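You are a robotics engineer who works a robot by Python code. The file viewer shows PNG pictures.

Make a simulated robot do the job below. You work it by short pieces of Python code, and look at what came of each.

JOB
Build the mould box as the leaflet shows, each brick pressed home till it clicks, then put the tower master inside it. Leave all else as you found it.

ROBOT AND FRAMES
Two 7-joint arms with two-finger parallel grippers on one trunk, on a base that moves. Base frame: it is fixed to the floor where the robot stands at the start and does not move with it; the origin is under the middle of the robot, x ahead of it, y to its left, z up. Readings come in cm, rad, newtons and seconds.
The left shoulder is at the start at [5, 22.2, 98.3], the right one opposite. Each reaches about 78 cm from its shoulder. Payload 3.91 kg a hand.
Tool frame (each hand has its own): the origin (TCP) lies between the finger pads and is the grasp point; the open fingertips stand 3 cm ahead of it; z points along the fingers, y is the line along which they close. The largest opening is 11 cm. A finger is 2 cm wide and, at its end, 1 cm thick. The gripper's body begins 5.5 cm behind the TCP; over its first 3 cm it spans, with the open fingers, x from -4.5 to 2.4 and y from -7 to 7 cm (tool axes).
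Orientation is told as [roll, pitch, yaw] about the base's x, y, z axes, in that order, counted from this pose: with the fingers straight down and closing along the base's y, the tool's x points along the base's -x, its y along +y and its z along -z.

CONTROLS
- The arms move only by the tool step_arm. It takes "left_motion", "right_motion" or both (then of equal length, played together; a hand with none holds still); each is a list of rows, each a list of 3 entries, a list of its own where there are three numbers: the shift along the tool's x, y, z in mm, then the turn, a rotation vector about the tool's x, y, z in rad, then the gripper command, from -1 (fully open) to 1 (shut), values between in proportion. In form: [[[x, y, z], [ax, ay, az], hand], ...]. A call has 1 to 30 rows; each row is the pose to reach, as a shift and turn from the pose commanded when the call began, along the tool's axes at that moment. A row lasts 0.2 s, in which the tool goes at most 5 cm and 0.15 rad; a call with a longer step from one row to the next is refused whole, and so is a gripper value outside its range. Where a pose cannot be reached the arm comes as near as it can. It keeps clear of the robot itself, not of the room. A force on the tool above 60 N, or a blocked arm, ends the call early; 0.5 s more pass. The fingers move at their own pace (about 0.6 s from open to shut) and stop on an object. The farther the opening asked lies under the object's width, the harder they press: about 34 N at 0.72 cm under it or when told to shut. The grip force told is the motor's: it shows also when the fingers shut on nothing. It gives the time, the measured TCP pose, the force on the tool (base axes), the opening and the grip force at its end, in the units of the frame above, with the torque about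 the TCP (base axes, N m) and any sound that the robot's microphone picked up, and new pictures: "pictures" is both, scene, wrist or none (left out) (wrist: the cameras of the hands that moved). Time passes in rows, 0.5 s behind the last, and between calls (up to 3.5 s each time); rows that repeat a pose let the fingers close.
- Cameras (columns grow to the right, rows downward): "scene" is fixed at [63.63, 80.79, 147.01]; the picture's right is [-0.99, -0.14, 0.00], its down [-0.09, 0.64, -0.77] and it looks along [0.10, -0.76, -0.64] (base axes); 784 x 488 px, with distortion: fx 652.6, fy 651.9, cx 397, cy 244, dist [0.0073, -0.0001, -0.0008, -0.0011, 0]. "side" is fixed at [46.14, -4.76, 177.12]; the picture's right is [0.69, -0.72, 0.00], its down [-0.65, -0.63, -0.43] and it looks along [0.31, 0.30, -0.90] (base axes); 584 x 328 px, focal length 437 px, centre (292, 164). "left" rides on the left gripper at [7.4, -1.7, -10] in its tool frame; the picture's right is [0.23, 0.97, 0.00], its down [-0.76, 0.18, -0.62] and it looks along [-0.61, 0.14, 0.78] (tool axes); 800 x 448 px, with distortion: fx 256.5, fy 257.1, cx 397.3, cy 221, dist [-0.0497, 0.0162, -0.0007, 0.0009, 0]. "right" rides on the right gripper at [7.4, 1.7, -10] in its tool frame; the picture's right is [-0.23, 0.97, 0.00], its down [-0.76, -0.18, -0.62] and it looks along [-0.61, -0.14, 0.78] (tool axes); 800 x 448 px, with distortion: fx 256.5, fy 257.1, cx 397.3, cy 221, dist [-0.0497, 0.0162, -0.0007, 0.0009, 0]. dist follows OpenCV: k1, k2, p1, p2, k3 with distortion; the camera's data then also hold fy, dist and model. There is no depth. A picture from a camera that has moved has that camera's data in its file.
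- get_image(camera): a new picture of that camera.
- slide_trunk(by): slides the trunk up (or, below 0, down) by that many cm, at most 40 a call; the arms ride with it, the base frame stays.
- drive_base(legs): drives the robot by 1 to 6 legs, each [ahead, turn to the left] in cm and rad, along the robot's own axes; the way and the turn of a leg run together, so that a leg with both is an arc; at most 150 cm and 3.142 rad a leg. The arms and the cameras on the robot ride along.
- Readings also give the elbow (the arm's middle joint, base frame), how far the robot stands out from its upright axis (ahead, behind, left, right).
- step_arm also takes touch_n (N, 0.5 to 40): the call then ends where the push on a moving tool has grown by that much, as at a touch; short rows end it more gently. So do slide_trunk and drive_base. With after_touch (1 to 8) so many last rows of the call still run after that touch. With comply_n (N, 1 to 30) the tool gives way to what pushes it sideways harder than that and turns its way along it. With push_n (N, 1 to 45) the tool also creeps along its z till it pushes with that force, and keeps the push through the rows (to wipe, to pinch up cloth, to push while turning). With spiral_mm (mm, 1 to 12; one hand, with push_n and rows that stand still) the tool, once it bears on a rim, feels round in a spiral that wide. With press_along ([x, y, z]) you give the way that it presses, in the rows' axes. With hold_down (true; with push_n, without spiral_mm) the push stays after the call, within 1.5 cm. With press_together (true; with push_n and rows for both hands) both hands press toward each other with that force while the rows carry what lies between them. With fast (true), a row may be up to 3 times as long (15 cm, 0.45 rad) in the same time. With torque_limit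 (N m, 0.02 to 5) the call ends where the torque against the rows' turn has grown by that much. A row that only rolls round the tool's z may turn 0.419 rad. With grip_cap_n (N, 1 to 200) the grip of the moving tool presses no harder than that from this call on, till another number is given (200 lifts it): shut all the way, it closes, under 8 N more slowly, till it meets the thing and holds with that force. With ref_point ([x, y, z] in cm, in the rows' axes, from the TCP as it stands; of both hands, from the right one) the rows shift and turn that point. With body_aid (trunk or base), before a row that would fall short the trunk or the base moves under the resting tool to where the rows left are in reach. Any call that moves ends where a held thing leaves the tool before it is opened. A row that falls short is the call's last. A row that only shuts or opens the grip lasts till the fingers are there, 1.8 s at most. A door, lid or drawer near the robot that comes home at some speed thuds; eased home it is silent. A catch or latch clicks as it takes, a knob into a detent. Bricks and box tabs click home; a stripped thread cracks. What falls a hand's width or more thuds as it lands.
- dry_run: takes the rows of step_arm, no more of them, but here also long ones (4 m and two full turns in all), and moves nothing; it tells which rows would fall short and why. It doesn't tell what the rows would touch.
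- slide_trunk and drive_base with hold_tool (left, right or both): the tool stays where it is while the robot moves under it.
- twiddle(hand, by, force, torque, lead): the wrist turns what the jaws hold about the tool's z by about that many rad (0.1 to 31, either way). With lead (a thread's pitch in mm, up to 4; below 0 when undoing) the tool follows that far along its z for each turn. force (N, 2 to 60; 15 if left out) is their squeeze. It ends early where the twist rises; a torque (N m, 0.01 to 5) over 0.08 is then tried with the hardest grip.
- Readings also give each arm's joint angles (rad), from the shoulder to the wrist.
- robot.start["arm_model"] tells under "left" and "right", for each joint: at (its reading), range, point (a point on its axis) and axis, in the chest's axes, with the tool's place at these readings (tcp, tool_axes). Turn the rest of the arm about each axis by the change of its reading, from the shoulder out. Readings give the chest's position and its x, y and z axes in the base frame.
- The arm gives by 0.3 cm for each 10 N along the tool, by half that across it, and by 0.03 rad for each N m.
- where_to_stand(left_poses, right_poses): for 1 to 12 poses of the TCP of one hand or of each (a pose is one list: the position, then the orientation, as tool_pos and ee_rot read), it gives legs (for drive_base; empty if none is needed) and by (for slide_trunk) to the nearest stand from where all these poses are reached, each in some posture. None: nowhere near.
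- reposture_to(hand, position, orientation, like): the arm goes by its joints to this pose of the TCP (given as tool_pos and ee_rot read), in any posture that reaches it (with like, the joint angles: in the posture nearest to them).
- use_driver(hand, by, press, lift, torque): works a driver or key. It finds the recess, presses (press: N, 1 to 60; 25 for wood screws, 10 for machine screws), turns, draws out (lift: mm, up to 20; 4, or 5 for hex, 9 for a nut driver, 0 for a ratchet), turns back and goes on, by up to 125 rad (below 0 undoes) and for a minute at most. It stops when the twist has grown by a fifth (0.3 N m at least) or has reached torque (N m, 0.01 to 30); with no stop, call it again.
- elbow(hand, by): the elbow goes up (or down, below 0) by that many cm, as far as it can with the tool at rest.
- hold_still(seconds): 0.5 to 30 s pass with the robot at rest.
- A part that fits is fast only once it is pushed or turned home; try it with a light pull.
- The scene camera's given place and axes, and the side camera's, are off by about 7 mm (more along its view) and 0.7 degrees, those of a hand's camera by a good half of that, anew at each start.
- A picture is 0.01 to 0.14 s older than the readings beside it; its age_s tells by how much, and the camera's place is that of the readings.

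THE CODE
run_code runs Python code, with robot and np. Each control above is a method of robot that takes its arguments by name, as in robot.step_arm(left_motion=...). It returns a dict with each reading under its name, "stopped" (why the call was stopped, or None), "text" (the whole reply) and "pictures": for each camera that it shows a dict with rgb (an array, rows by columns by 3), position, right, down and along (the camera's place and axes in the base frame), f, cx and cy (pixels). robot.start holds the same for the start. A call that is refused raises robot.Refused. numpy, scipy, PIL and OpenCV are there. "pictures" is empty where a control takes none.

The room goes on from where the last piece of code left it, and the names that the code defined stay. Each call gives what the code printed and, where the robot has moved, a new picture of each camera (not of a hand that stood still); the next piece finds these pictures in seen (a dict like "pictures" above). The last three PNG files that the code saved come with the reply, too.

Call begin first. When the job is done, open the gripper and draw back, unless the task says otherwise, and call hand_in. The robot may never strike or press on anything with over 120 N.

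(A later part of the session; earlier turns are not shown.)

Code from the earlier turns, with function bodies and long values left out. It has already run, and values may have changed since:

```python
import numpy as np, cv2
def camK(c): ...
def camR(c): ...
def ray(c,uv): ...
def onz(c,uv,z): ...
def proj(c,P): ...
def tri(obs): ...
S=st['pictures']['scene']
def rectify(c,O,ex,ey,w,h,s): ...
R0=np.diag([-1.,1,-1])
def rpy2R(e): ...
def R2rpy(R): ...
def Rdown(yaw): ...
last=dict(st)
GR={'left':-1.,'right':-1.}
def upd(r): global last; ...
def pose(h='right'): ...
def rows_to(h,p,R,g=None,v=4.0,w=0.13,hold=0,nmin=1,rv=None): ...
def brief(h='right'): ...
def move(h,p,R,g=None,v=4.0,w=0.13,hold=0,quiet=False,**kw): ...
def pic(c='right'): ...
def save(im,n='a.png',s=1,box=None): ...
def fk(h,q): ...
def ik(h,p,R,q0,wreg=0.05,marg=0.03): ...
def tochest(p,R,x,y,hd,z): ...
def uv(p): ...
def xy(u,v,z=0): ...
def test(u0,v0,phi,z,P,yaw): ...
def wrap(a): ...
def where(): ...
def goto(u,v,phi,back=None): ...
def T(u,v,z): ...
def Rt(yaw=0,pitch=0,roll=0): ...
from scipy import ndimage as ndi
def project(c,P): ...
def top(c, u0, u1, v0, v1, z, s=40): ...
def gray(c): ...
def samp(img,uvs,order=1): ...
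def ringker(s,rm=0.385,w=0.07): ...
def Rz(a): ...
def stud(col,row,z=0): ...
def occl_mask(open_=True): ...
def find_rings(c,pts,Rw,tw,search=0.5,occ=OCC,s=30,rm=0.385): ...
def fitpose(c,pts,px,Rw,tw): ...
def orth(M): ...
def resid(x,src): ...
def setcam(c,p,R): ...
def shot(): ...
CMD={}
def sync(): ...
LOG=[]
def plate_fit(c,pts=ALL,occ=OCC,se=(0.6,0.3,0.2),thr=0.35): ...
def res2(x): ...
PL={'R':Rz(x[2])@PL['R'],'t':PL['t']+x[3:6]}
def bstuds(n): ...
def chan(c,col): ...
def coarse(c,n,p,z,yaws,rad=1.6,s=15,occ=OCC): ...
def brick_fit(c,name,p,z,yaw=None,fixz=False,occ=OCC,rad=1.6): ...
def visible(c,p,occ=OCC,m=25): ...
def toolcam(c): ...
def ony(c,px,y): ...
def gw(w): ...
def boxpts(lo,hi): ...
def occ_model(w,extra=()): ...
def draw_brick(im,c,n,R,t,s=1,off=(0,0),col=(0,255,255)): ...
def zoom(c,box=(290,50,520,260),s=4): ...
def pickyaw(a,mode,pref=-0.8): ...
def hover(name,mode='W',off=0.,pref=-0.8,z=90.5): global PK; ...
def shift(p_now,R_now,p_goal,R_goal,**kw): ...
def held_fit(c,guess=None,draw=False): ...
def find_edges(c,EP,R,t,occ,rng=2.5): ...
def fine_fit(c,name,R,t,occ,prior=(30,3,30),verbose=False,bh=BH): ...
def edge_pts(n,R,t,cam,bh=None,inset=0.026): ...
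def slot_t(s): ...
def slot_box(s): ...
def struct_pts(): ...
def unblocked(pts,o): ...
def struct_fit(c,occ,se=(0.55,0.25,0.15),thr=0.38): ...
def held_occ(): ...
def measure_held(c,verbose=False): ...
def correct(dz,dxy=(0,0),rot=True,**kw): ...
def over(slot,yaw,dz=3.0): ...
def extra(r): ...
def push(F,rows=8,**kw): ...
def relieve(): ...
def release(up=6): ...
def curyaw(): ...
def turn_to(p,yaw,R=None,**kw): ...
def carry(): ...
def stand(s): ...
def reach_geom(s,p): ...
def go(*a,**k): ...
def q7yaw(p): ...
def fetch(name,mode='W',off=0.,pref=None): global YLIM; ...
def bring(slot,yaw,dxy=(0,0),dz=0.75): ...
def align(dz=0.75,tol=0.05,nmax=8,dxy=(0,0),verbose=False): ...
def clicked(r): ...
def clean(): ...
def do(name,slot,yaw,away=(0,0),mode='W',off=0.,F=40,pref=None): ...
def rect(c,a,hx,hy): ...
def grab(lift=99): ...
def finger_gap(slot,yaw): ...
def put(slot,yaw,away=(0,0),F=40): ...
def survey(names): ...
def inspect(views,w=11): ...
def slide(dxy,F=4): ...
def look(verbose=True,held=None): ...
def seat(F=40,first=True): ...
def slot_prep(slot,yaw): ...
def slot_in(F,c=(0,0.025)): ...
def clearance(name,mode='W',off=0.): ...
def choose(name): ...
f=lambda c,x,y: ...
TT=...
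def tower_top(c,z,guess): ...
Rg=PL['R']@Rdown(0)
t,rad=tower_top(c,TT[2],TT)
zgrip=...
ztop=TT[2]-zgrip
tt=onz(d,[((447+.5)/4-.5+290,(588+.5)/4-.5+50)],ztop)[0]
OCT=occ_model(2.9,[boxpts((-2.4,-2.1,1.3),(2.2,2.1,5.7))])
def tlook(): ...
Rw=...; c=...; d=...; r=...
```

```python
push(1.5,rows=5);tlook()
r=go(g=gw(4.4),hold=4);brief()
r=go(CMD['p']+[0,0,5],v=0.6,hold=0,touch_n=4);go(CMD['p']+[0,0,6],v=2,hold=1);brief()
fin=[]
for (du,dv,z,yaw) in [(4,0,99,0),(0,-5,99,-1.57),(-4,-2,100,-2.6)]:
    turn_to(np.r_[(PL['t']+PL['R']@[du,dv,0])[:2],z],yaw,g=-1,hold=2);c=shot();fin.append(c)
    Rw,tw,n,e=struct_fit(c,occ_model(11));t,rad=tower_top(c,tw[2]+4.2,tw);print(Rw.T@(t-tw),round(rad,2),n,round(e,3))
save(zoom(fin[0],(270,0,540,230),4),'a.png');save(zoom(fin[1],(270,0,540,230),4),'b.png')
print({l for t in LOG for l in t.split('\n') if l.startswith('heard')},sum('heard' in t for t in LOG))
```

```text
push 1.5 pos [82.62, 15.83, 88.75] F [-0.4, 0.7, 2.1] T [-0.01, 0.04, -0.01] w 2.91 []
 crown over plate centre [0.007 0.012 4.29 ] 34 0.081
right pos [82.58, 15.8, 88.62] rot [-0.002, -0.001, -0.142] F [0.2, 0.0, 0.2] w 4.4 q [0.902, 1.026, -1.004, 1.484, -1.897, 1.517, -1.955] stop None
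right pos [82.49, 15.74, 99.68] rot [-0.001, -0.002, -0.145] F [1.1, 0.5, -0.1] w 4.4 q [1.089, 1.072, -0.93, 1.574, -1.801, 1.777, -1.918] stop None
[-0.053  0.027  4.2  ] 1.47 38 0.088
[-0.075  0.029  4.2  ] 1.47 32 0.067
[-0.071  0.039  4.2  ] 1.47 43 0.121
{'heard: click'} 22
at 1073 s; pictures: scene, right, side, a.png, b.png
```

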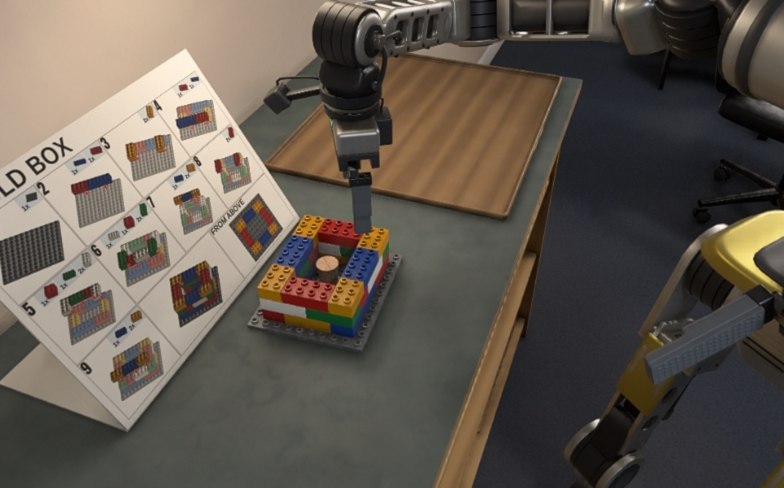

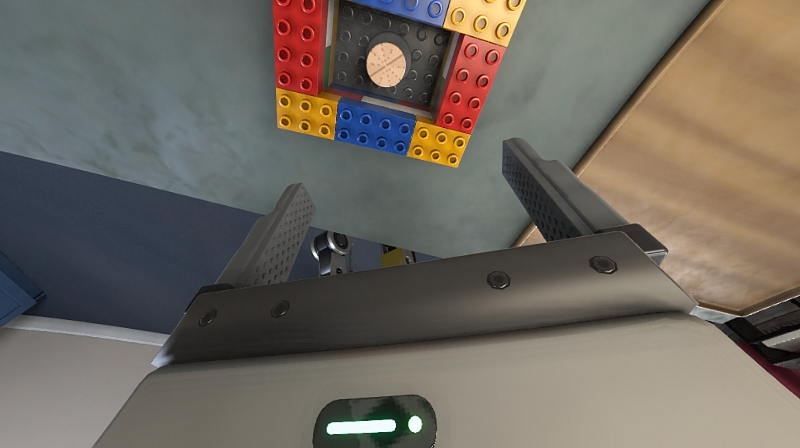

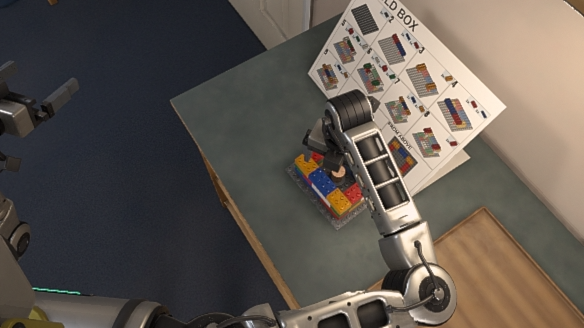

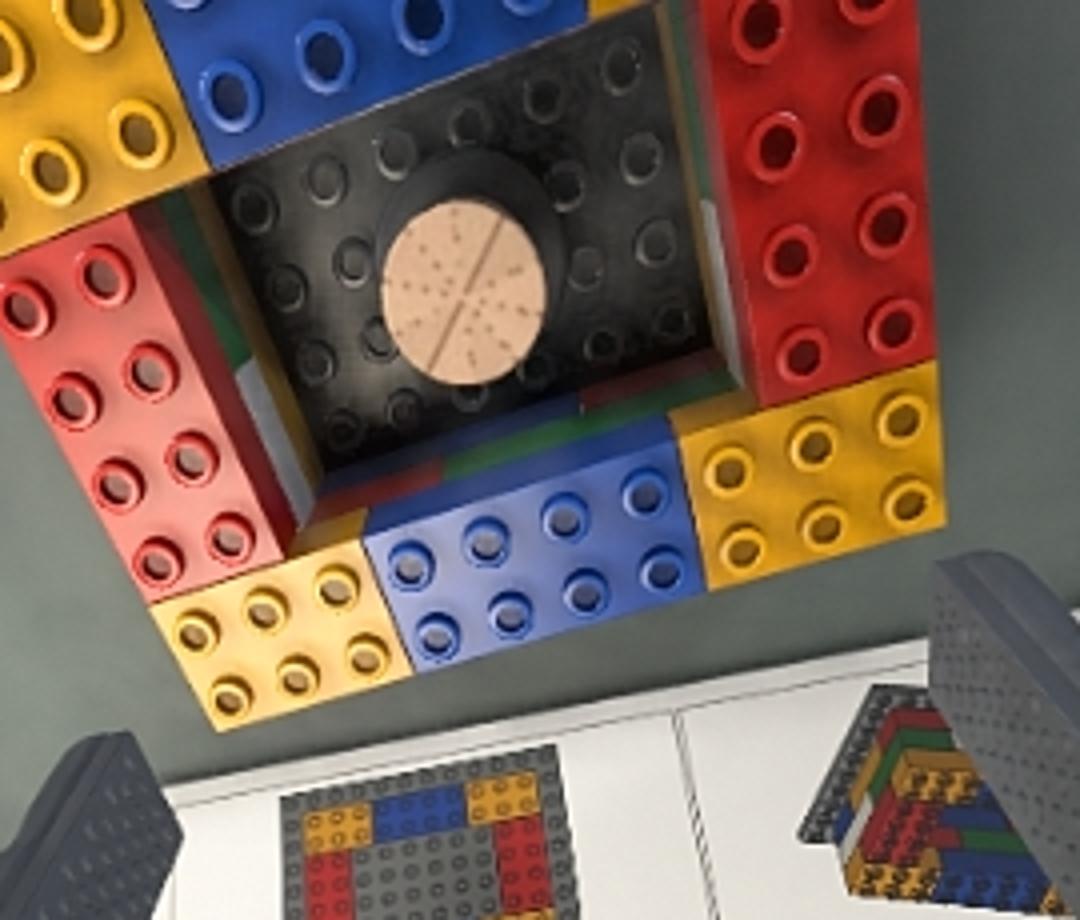

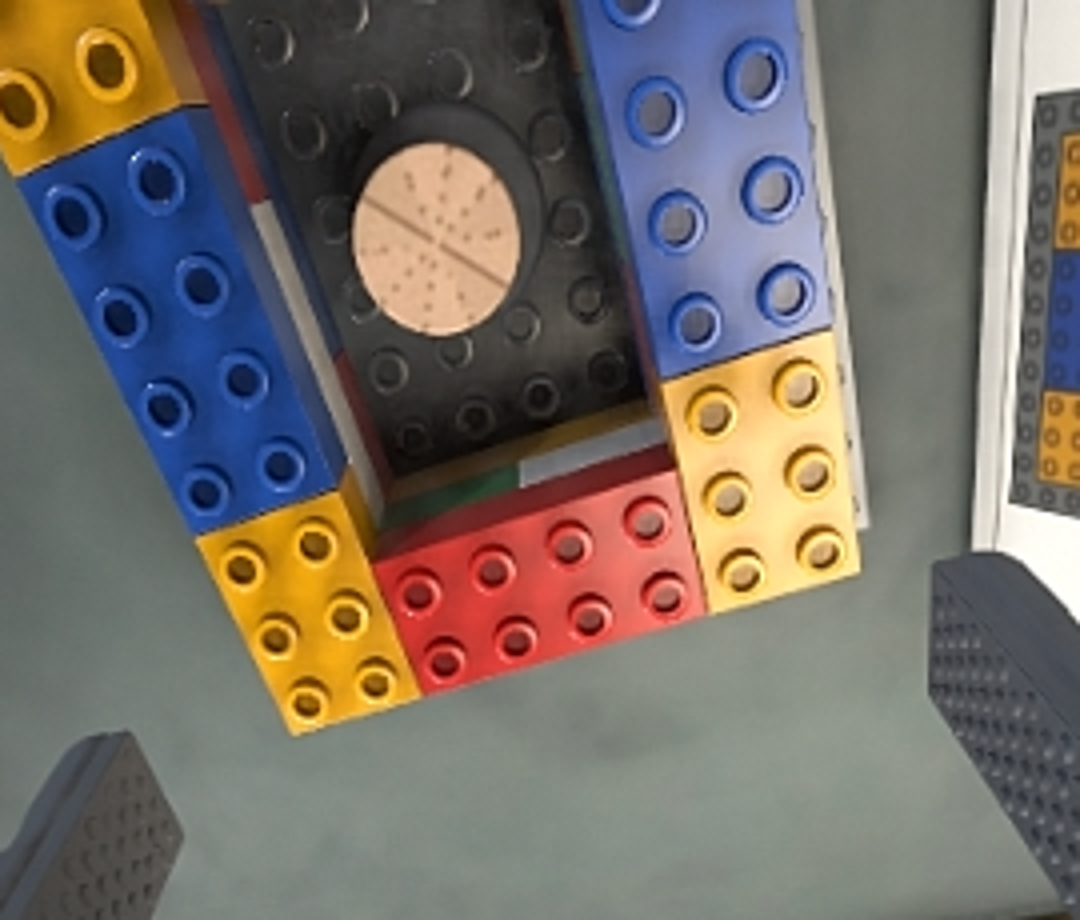

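```python
turn_to(T(14,18,103),-0.8,hold=0)
go(T(14,16,99),Rt(0.1,-0.45),hold=2);c=shot()
save(np.ascontiguousarray(c['rgb'][0:270,200:620][::-1,::-1]),'a.png',3)
go(T(4,6,110),Rt(-0.3),g=-1,hold=2)
r=upd(robot.drive_base(legs=[[-15,0]]));print(r['stopped'],np.round(where(),1),last['right_tool_pos'],last['right_width'],last['left_width'])
r=upd(robot.hold_still(seconds=2));print(extra(r))
save(np.vstack([S['rgb'],pic('scene')['rgb']]),'b.png')
```

```text
right pos [63.42, 7.36, 106.36] rot [0.02, -0.148, -0.398] F [0.2, -0.3, 0.4] w 10.99 q [1.0, 1.62, -0.726, 2.512, -1.478, 1.749, -1.175] stop None
   err [ 4.085  2.4   -3.64 ] [-0.048 -0.142  0.128]
  note: ['right hand out of reach, approached as far as the arm can: row 4 (row 4: joint 4 at its end (1 is at the shoulder); short by 2.5 cm and 0.07 rad)']
Traceback (most recent call last):
  File "code65", line 5, in <module>
    go(T(4,6,110),Rt(-0.3),g=-1,hold=2)
    ~~^^^^^^^^^^^^^^^^^^^^^^^^^^^^^^^^^
  File "code33", line 7, in go
    sync();raise RuntimeError('out of reach')
           ^^^^^^^^^^^^^^^^^^^^^^^^^^^^^^^^^^
RuntimeError: out of reach
at 1079 s; pictures: scene, right, side, a.png
```

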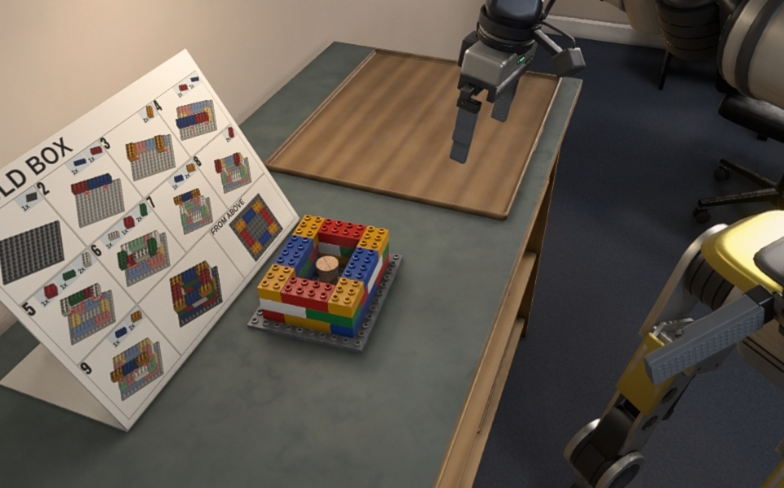

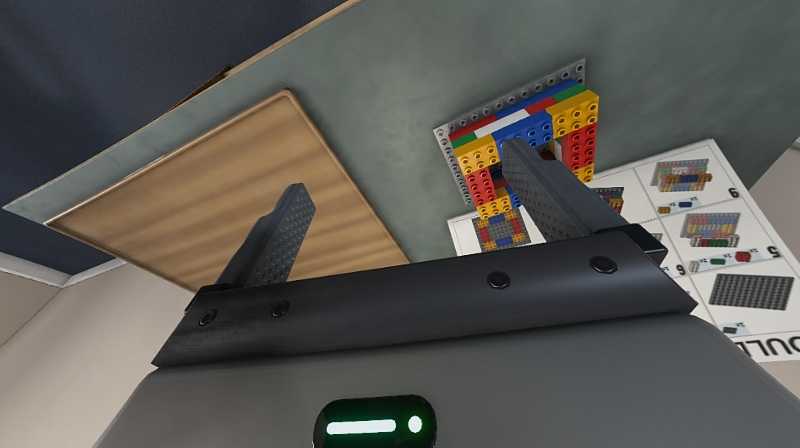

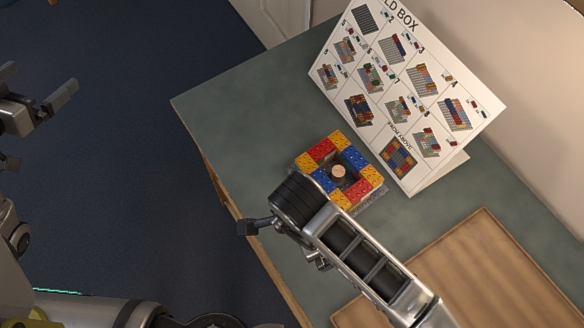

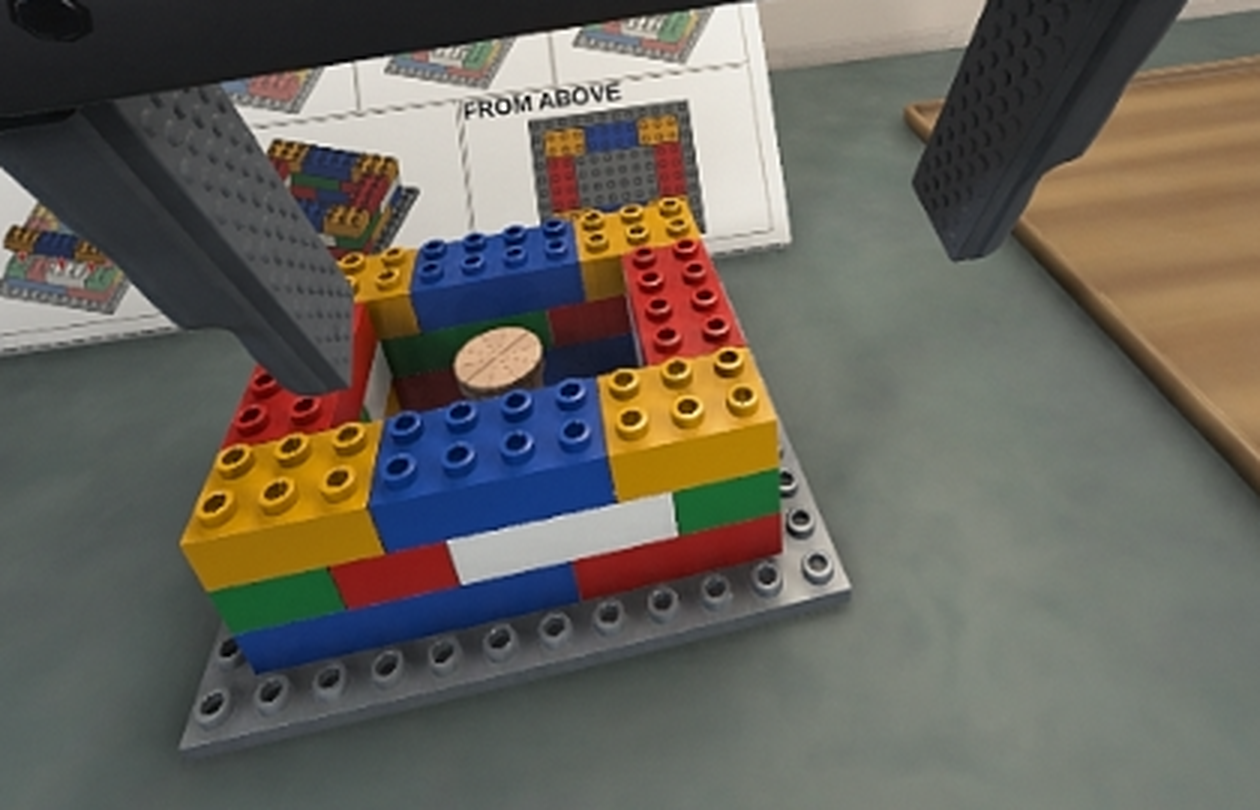

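```python
r=upd(robot.drive_base(legs=[[-15,0]]));print(r['stopped'],np.round(where(),1),last['right_tool_pos'],last['right_width'],last['left_width'],extra(r))
r=upd(robot.hold_still(seconds=2));print(extra(r))
save(np.vstack([S['rgb'],pic('scene')['rgb']]),'b.png')
```

```text
None [-44.   -2.7   0.9] [51.17, -2.4, 106.37] 10.99 11.03 []
[]
at 1082 s; pictures: scene, right, left, side, b.png
```

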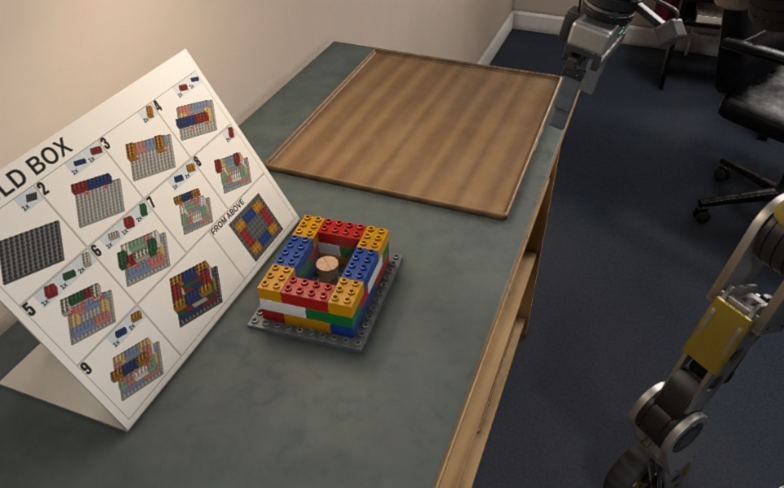

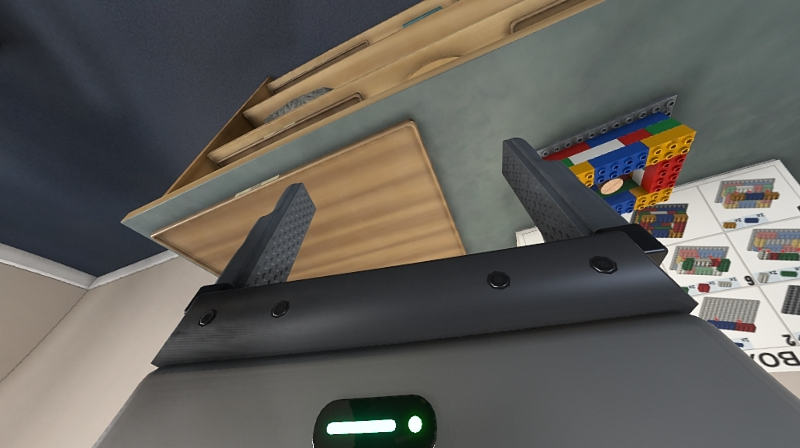

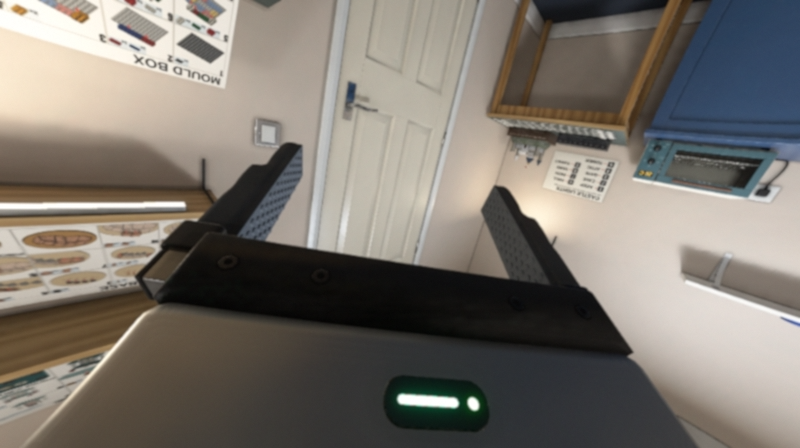

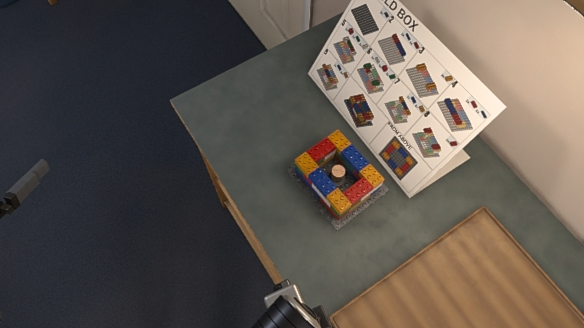

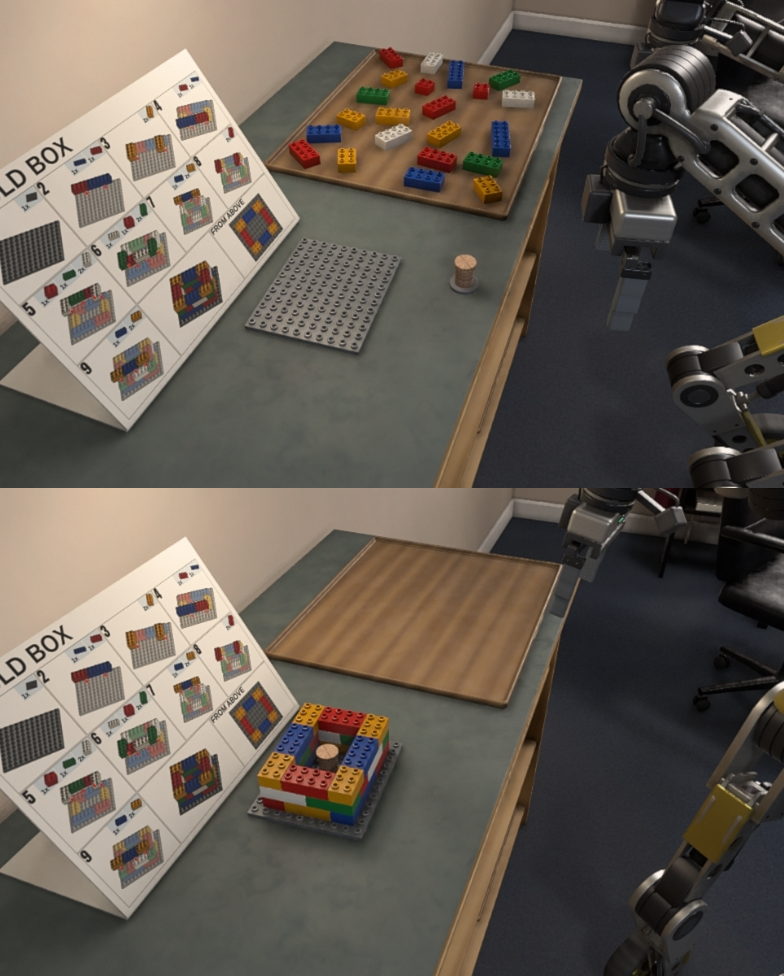

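Request:
hand_in()

```text
Handed in.
```

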